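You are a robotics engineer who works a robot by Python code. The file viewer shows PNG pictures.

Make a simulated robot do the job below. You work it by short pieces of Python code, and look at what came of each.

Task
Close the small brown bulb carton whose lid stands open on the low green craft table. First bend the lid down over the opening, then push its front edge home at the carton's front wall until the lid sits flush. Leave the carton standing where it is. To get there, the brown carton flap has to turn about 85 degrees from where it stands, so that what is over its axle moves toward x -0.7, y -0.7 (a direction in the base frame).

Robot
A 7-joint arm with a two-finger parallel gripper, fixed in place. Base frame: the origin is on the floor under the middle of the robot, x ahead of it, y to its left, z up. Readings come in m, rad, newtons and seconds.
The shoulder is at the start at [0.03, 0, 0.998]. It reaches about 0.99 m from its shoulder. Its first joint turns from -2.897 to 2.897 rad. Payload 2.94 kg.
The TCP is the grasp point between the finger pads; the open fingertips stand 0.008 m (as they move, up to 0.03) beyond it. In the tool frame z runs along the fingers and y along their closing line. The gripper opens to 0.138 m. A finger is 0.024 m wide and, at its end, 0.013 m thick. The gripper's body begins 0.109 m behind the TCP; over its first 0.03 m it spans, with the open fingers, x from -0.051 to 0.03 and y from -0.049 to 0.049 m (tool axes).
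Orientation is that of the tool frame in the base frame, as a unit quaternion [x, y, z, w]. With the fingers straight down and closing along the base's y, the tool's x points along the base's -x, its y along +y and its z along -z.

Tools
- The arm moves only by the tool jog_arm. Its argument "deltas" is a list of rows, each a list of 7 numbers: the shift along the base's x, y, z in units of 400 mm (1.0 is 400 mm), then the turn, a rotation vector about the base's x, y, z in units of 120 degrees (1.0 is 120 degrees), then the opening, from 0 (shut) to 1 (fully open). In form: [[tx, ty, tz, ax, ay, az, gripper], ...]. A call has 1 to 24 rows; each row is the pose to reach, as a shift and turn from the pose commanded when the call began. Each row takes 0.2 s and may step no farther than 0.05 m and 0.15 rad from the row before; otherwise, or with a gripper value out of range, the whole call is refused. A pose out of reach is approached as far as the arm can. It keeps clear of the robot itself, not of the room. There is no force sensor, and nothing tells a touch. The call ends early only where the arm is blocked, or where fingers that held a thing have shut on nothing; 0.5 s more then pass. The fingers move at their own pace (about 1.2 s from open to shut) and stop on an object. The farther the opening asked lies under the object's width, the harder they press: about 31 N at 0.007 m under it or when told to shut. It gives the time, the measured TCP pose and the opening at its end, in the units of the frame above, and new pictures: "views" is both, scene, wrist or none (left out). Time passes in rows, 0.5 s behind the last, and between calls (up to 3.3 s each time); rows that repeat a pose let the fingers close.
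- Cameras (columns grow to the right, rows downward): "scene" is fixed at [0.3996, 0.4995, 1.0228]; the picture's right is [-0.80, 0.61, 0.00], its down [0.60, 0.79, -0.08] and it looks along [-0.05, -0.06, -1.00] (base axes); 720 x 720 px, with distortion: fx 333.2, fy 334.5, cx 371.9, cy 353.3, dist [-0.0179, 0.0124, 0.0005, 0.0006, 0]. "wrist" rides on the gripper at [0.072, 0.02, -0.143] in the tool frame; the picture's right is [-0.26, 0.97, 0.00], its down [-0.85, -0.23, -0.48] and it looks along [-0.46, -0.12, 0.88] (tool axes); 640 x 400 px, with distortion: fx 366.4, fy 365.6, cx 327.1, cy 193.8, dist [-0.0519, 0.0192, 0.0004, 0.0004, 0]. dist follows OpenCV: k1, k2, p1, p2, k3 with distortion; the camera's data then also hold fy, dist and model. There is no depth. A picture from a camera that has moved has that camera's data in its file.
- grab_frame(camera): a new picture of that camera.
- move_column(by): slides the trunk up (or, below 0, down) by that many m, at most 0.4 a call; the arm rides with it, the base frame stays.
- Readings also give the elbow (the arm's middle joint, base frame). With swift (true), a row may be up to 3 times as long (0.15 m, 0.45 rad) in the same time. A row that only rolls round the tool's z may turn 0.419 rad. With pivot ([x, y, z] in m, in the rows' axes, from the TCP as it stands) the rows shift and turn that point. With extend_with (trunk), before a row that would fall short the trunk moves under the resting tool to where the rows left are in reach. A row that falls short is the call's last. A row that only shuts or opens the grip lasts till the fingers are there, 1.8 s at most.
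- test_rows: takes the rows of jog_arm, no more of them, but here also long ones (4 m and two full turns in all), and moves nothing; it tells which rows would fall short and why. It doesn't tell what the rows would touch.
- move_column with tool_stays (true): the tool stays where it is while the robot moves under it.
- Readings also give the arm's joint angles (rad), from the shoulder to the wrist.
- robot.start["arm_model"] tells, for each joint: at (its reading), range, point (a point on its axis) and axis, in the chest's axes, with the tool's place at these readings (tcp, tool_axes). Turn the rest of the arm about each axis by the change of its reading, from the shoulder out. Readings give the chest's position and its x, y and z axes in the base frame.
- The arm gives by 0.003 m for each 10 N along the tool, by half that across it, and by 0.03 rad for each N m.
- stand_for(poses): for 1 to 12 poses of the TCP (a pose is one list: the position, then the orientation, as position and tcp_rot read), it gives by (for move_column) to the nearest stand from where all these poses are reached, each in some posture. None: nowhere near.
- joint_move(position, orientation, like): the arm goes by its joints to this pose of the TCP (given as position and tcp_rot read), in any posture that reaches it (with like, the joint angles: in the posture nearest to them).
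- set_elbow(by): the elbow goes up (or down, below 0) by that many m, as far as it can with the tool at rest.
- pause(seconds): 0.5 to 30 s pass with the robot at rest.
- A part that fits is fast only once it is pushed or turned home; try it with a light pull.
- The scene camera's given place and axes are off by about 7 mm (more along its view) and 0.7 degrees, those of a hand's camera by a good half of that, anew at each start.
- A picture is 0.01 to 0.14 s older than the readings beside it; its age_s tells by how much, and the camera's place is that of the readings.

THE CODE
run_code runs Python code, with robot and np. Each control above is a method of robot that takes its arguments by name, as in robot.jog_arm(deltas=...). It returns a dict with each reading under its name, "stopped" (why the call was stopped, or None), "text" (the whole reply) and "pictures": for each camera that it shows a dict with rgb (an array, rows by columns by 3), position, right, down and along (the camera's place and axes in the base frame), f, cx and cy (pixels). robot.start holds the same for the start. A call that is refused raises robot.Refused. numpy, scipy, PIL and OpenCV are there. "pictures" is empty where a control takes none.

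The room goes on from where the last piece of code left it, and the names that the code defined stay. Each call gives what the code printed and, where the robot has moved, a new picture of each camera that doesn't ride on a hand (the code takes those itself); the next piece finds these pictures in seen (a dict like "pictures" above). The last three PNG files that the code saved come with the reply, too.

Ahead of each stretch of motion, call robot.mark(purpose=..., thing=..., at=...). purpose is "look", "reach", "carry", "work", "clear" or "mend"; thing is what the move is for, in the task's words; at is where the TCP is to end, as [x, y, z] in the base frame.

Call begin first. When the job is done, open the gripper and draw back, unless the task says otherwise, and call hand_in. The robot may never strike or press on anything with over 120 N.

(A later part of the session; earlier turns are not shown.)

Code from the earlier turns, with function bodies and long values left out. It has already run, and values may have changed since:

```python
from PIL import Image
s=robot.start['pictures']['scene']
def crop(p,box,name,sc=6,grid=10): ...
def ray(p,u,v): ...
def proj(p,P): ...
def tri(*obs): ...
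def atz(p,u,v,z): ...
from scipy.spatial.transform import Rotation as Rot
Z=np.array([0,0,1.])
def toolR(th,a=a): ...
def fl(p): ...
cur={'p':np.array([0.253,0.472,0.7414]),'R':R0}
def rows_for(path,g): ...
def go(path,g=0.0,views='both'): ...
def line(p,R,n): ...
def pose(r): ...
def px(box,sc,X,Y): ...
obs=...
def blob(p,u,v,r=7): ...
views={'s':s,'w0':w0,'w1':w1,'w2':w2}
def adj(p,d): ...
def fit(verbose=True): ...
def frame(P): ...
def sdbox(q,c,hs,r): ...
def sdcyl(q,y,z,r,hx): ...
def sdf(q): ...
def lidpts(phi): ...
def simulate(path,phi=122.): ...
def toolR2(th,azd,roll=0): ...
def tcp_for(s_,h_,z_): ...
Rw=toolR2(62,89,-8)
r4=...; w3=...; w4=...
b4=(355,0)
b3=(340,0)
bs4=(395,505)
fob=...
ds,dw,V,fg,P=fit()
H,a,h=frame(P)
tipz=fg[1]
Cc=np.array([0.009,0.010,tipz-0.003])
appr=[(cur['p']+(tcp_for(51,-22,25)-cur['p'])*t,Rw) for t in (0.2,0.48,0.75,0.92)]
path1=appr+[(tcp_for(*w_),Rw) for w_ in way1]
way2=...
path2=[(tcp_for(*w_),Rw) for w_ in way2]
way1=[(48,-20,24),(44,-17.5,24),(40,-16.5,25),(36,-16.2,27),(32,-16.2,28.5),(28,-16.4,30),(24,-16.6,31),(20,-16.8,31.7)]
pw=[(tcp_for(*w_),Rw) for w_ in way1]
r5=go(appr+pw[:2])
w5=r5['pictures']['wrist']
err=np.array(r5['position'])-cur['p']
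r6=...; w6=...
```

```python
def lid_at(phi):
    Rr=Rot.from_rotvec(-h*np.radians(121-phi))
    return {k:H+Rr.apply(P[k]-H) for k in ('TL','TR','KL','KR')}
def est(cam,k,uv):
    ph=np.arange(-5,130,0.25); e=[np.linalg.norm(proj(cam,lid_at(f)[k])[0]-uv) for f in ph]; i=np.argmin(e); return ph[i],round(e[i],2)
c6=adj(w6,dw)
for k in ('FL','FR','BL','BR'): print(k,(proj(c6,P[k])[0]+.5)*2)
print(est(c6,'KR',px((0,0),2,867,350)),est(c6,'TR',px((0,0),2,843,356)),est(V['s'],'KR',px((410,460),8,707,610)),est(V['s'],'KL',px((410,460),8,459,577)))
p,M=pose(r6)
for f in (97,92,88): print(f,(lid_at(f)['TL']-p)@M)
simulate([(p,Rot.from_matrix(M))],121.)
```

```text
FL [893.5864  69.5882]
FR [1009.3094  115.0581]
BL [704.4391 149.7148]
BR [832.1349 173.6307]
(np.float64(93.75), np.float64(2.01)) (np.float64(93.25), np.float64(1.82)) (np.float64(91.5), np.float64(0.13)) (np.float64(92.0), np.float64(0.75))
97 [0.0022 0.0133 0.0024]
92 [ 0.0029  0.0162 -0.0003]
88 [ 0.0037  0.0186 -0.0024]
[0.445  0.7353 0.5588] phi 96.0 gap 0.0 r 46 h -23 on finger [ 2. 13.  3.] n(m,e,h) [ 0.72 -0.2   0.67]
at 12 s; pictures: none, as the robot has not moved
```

```python
way2=[(15,-17,32.2),(9,-17,32.7),(3,-17,33),(-3,-16.7,33.2),(-9,-16,33.2),(-15,-14.5,32.5),(-20,-12.5,31),(-25,-10,28.5),(-29,-7.5,25.5),(-32,-5.5,22),(-34,-4,19),(-35.5,-3,16)]
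path2=[(tcp_for(*w_),Rw) for w_ in way2]
robot.mark(purpose='work',thing='lid of the brown bulb carton',at=fl(path2[-1][0]))
r7=go(path2); w7=r7['pictures']['wrist']; s7=r7['pictures']['scene']
print('err',np.array(r7['position'])-cur['p'])
Image.fromarray(w7['rgb']).resize((1280,800),Image.BICUBIC).save('w.png')
crop(s7,(420,440,550,570),'a.png',sc=8)
crop(w7,(210,80,400,200),'w2.png',sc=6)
```

```text
t: 14.3
position: [0.3941, 0.7059, 0.5416]
tcp_rot: [0.64, -0.569, -0.334, -0.393]
gripper_width: 0.0003
joint angles: [-0.806, 1.201, 0.173, 1.29, -1.157, -0.545, 0.445]
elbow: [0.2661, 0.2577, 0.9225]
joints allow a turn about the tool's z of: [6.283, -4.538]
trunk travel left (down, up): [-0.044, 0.41]
chest position: [0.0, -0.0002, 0.8223]
chest axes: [[1.0, 0.0, 0.0], [0.0, 1.0, 0.0], [0.0, 0.0, 1.0]]
err [-0.0032 -0.0004 -0.0021]
at 14 s; pictures: scene, w.png, a.png, w2.png
```

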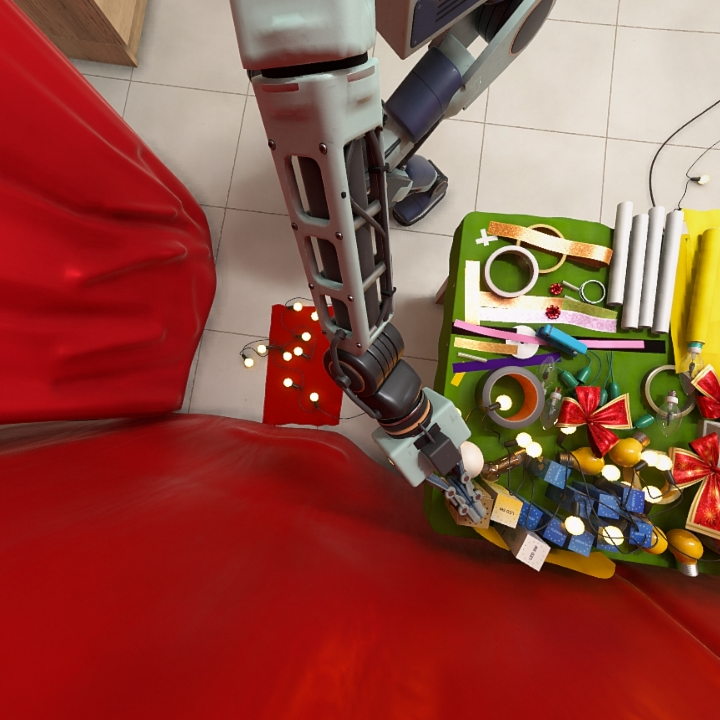

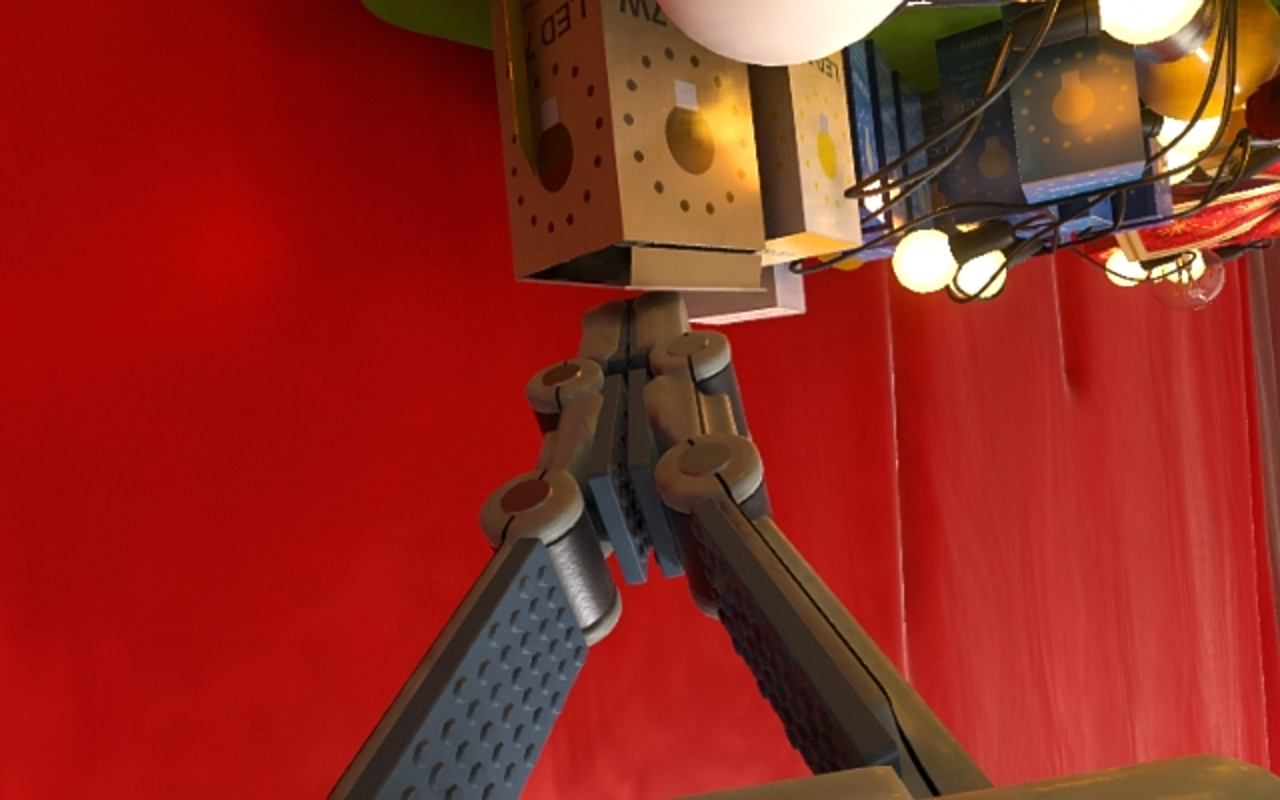

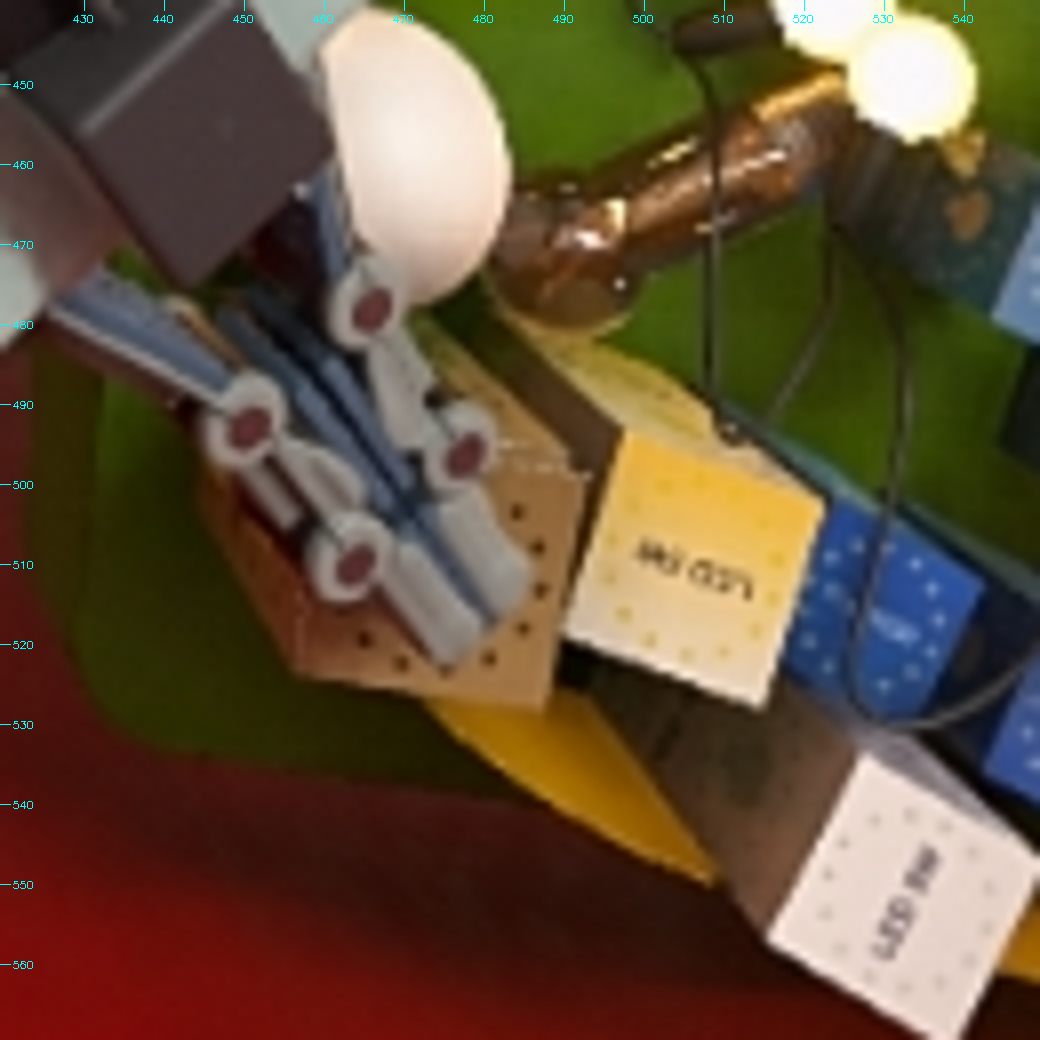

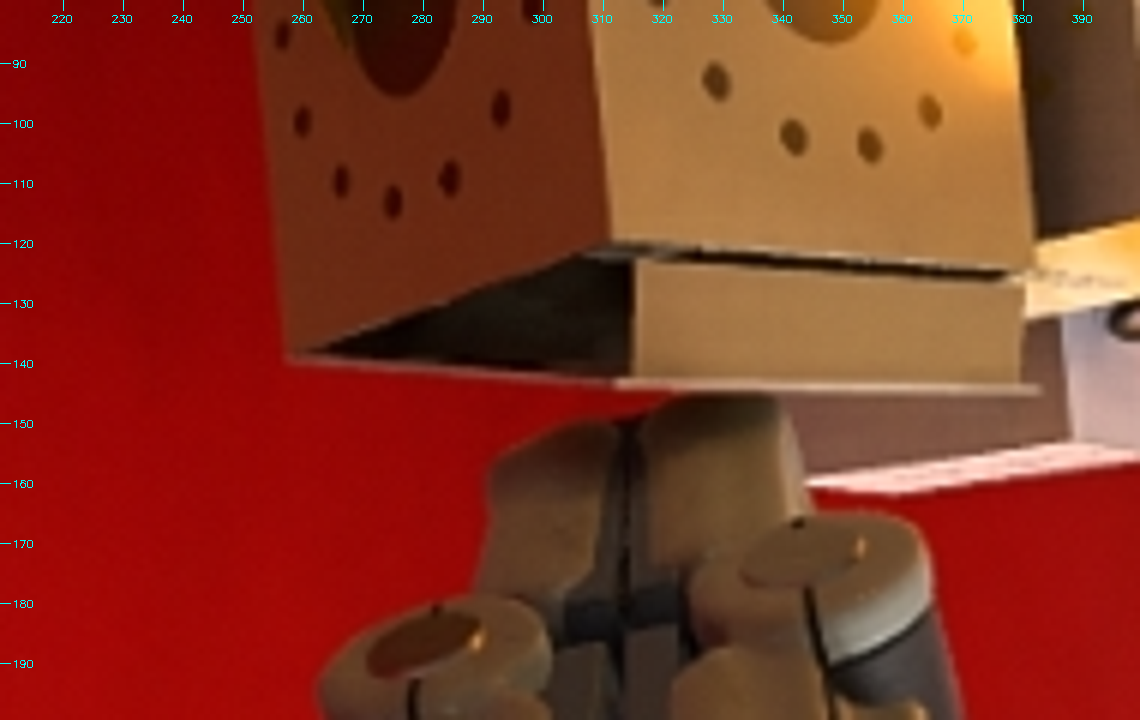

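```python
c7=adj(w7,dw); b7=(210,80)
for k,xy in (('FL',(612,243)),('FR',(1036,272)),('BL',(285,356))): print(k,proj(c7,P[k])[0],px(b7,6,*xy))
d0=proj(c7,P['FL'])[0]-px(b7,6,612,243)
print(est(c7,'TL',np.array(px(b7,6,614,388))+d0), 'px/mm',np.linalg.norm(proj(c7,P['FL']+0.001*Z)[0]-proj(c7,P['FL'])[0]))
print({k:(np.array([a,h,Z])@(v-H)*1e3).round(1) for k,v in lid_at(0).items()})
p,M=pose(r7); simulate([(p,Rot.from_matrix(M))],18.)
print(np.array([a,h,Z])@(p+M@Cc-H)*1e3)
```

```text
FL [313.2247 117.7923] (311.5, 120.0)
FR [383.935 122.586] (382.16666666666663, 124.83333333333334)
BL [258.1388 137.0597] (257.0, 138.83333333333334)
(np.float64(13.25), np.float64(0.12)) px/mm 2.3301087542636885
{'TL': array([-46.2, -23.2,  -0.1]), 'TR': array([-46.4,  23.5,   0. ]), 'KL': array([-44.9, -21.7,  -9.4]), 'KR': array([-45. ,  21. ,  -9.1])}
[0.3941 0.7059 0.5416] phi 14.5 gap 0.0 r 40 h -1 on finger [12. 10. 23.] n(m,e,h) [ 0.99 -0.07 -0.16]
[-37.9428  -1.017   13.9294]
at 14 s; pictures: none, as the robot has not moved
```

```python
pb=cur['p'].copy()
path3=[(pb-dz*1e-3*Z-0.1*dz*1e-3*a,Rw) for dz in (2,4.2,6.2,7.8,9,9.8)]
robot.mark(purpose='work',thing='front edge of the carton lid',at=fl(path3[-1][0]))
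r8=go(path3); w8=r8['pictures']['wrist']; s8=r8['pictures']['scene']
print('err',np.array(r8['position'])-cur['p'])
crop(s8,(420,440,550,570),'a.png',sc=8)
crop(w8,(230,90,410,200),'w2.png',sc=7)
```

```text
t: 15.7
position: [0.3947, 0.7058, 0.5331]
tcp_rot: [0.641, -0.569, -0.333, -0.393]
gripper_width: 0.0003
joint angles: [-0.808, 1.216, 0.171, 1.281, -1.147, -0.548, 0.431]
elbow: [0.2688, 0.2564, 0.9147]
joints allow a turn about the tool's z of: [6.283, -4.538]
trunk travel left (down, up): [-0.044, 0.41]
chest position: [0.0, -0.0003, 0.8223]
chest axes: [[1.0, 0.0, 0.0001], [0.0, 1.0, 0.0001], [-0.0001, -0.0001, 1.0]]
err [-0.0019  0.0002 -0.0008]
at 16 s; pictures: scene, a.png, w2.png
```

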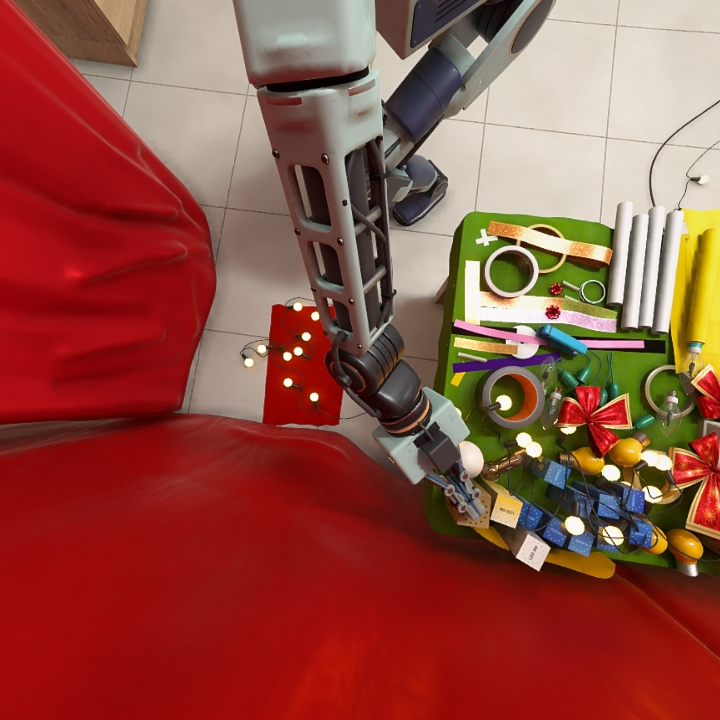

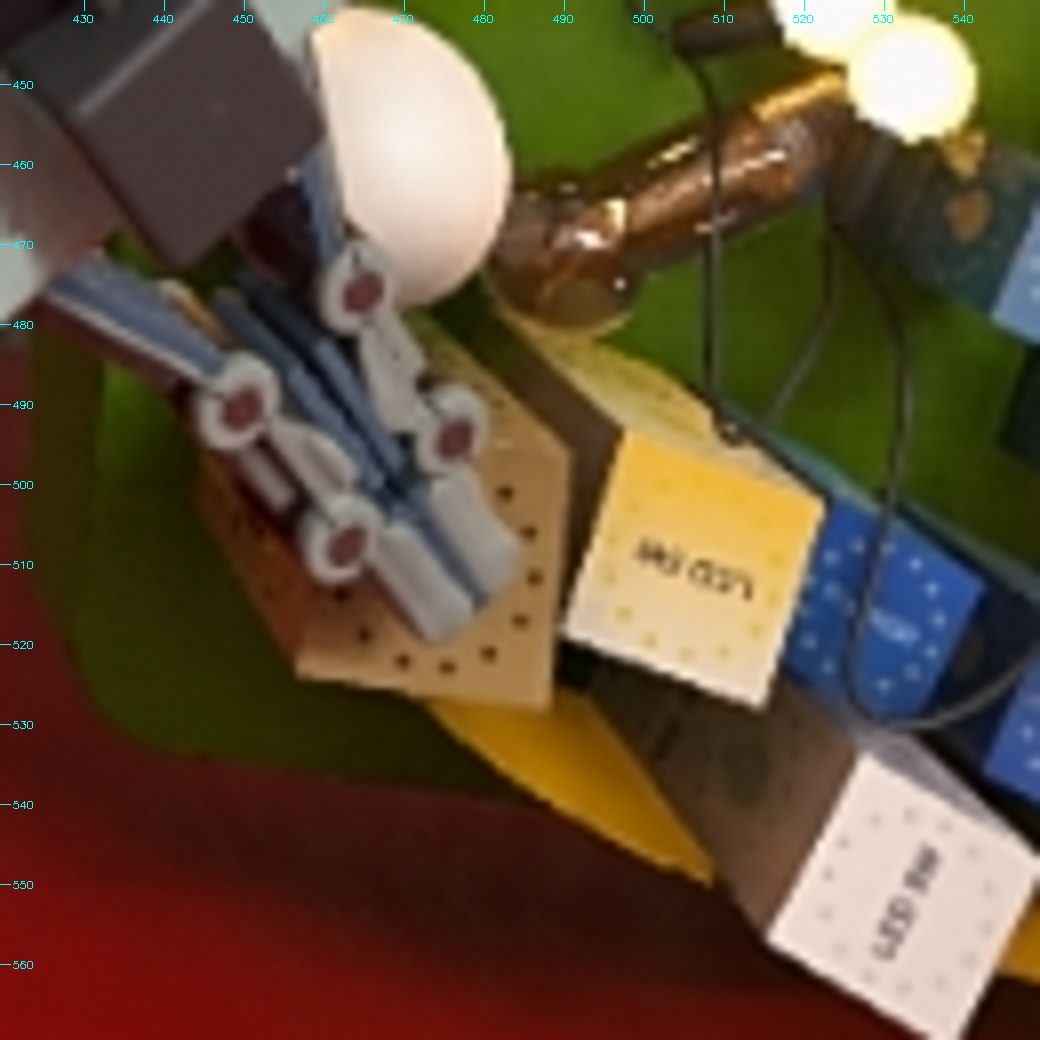

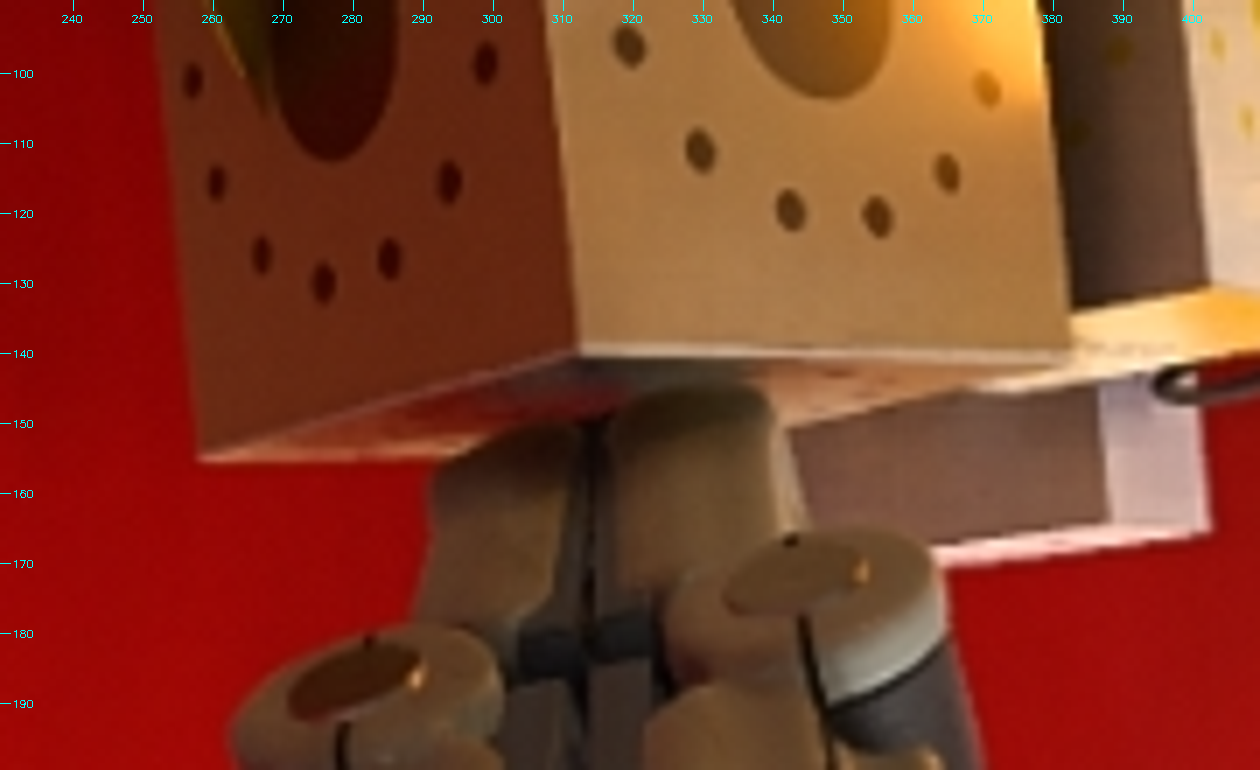

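```python
pb=cur['p'].copy(); back=np.array([0,-1.,0])
path4=[(pb+dz*Z+b*back,Rw) for dz,b in ((0.004,0),(0.013,0.002),(0.026,0.008))]
robot.mark(purpose='clear',thing='brown bulb carton',at=fl(path4[-1][0]))
r9=go(path4); w9=r9['pictures']['wrist']; s9=r9['pictures']['scene']
crop(w9,(220,40,420,180),'w2.png',sc=6)
```

```text
t: 16.8
position: [0.3948, 0.6966, 0.5578]
tcp_rot: [0.641, -0.569, -0.333, -0.393]
gripper_width: 0.0003
joint angles: [-0.794, 1.148, 0.176, 1.347, -1.155, -0.546, 0.44]
elbow: [0.2686, 0.2485, 0.9418]
joints allow a turn about the tool's z of: [6.283, -4.712]
trunk travel left (down, up): [-0.044, 0.41]
chest position: [0.0, -0.0002, 0.8223]
chest axes: [[1.0, 0.0, 0.0], [0.0, 1.0, 0.0], [0.0, 0.0, 1.0]]
at 17 s; pictures: scene, w2.png
```

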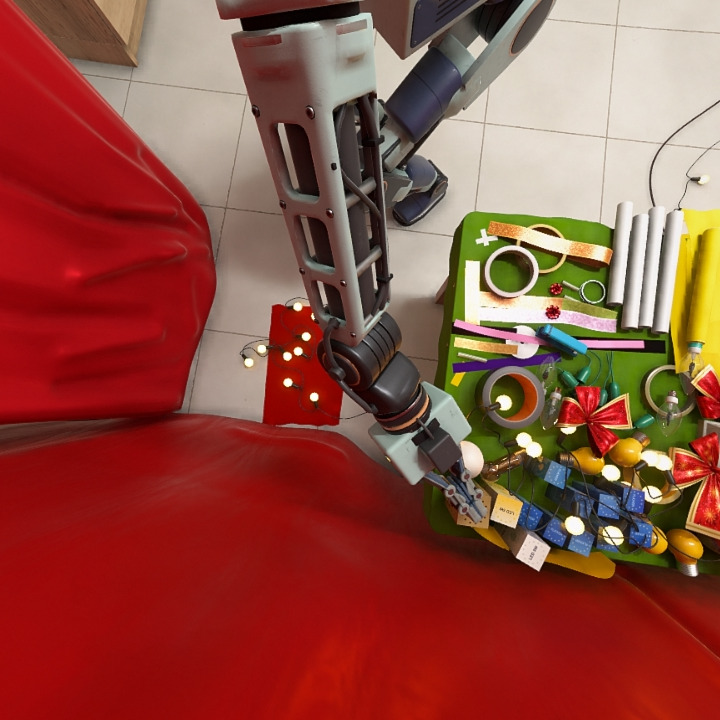

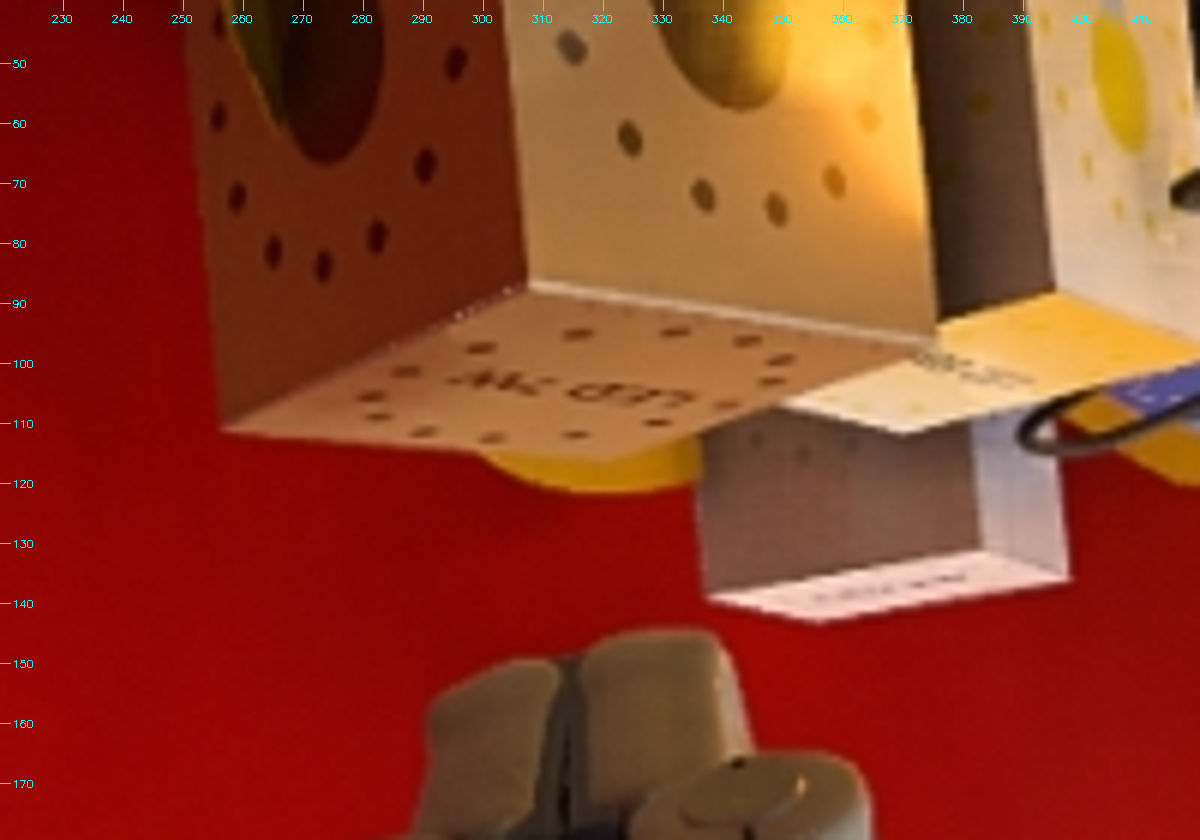

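```python
pe=np.array([0.43,0.55,0.64])
pth=line(pe,Rw,7)
rows=rows_for(pth,1.0); rows[0][6]=0.0
t=robot.test_rows(deltas=rows)['text']; print(t)
if 'every row' in t:
    robot.mark(purpose='clear',thing='brown bulb carton',at=fl(pe))
    r10=robot.jog_arm(deltas=rows,views='both'); cur['p']=pe; print(r10['text'])
    w10=r10['pictures']['wrist']; s10=r10['pictures']['scene']
    Image.fromarray(w10['rgb']).resize((1280,800),Image.BICUBIC).save('w.png')
    Image.fromarray(np.hstack([s['rgb'][400:590,420:630],s10['rgb'][400:590,420:630]])).resize((1470,665),Image.BICUBIC).save('a.png')
    u,v=proj(adj(w10,dw),P['FL'])[0].astype(int)
    crop(w10,(u-60,v-45,u+60,v+35),'w2.png',sc=9)
```

```text
every row is in reach
t: 18.7
position: [0.4297, 0.5501, 0.6381]
tcp_rot: [0.643, -0.567, -0.334, -0.392]
gripper_width: 0.1376
joint angles: [-0.562, 0.826, 0.134, 1.759, -1.299, -0.73, 0.436]
elbow: [0.2702, 0.1578, 1.0424]
joints allow a turn about the tool's z of: [2.618, -4.712]
trunk travel left (down, up): [-0.044, 0.41]
chest position: [0.0, -0.0002, 0.8223]
chest axes: [[1.0, 0.0, 0.0], [0.0, 1.0, 0.0], [0.0, 0.0, 1.0]]
at 19 s; pictures: scene, w.png, a.png, w2.png
```

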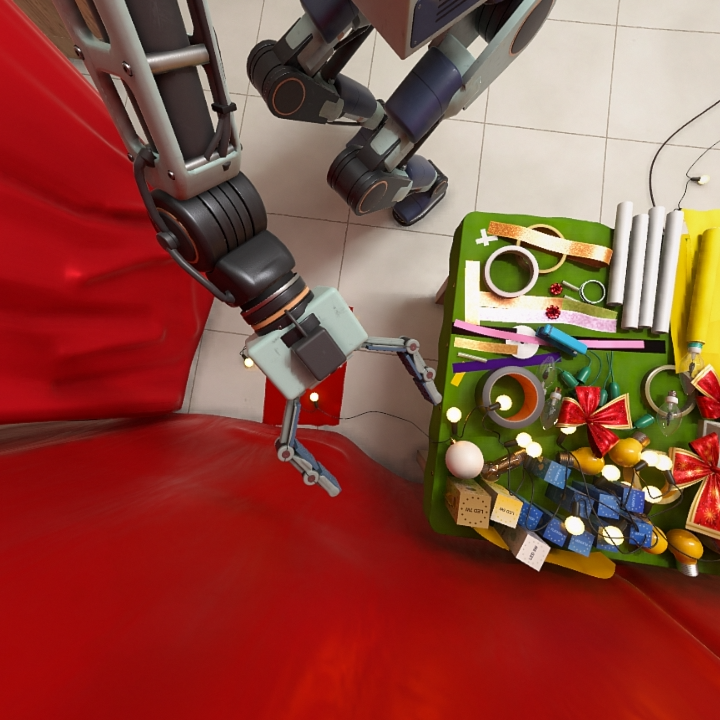

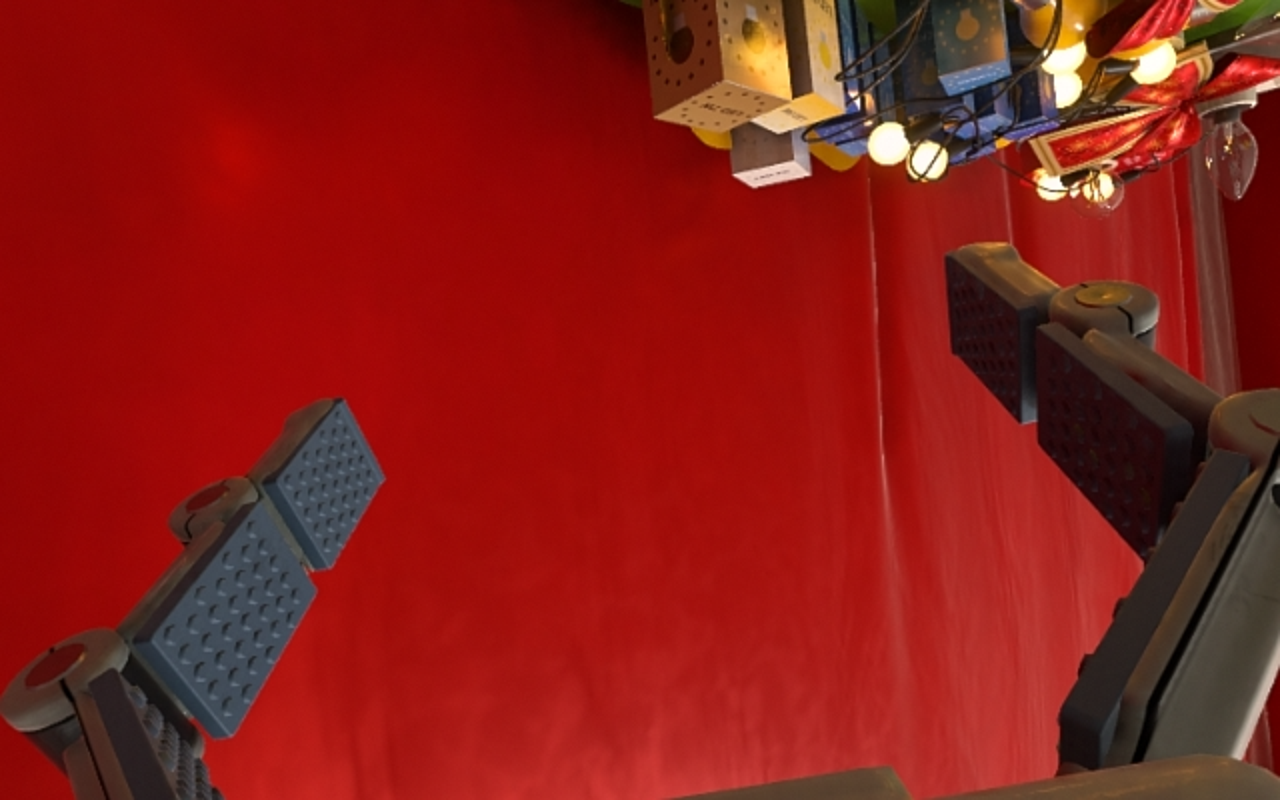

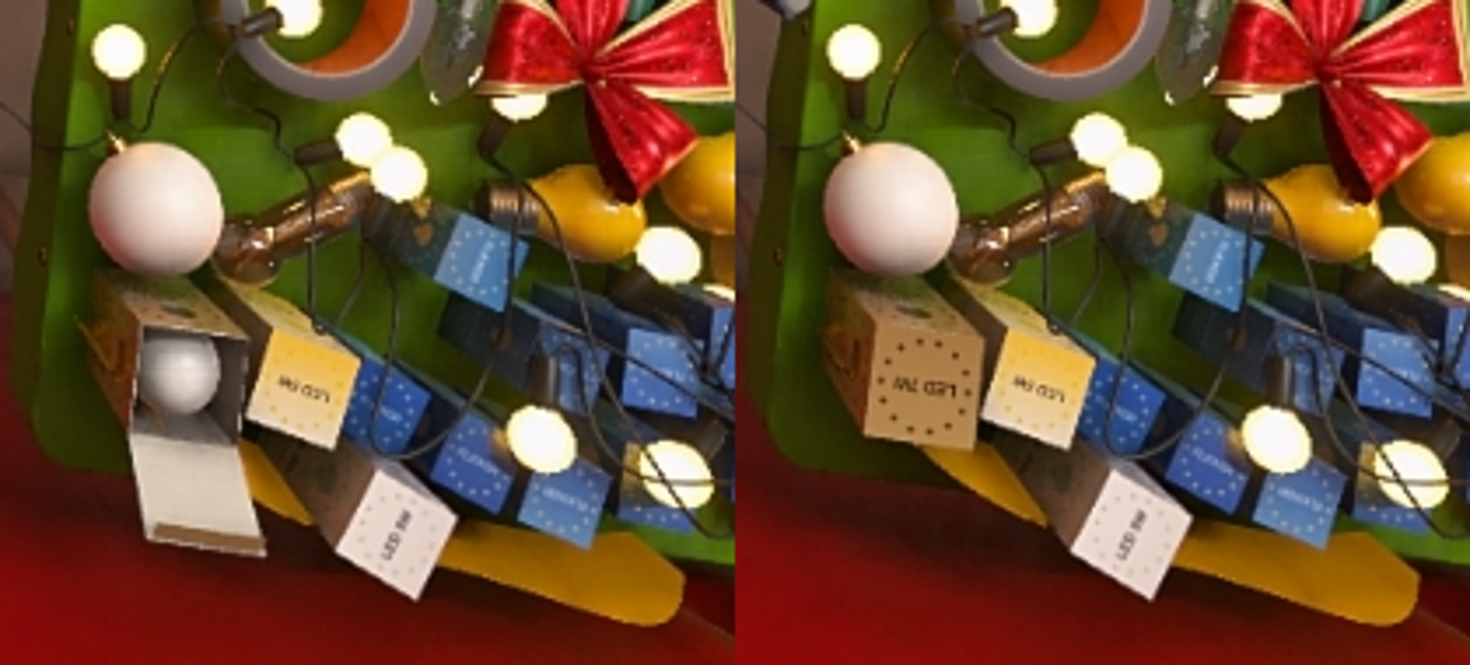

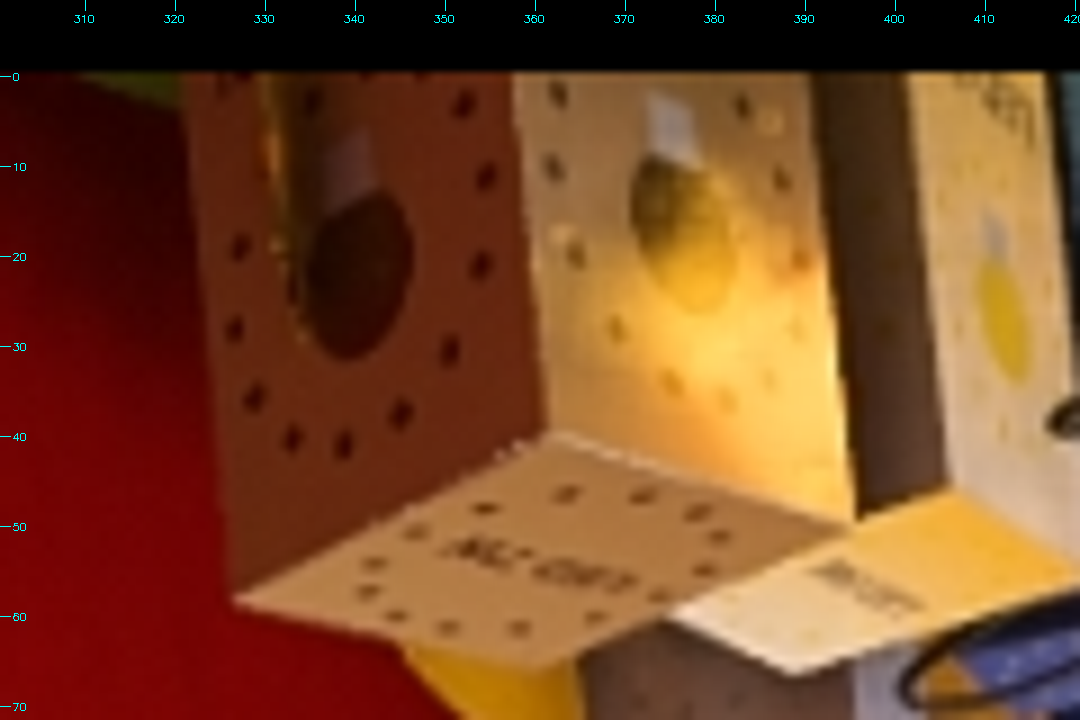

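Request:
hand_in()

```text
Handed in.
```

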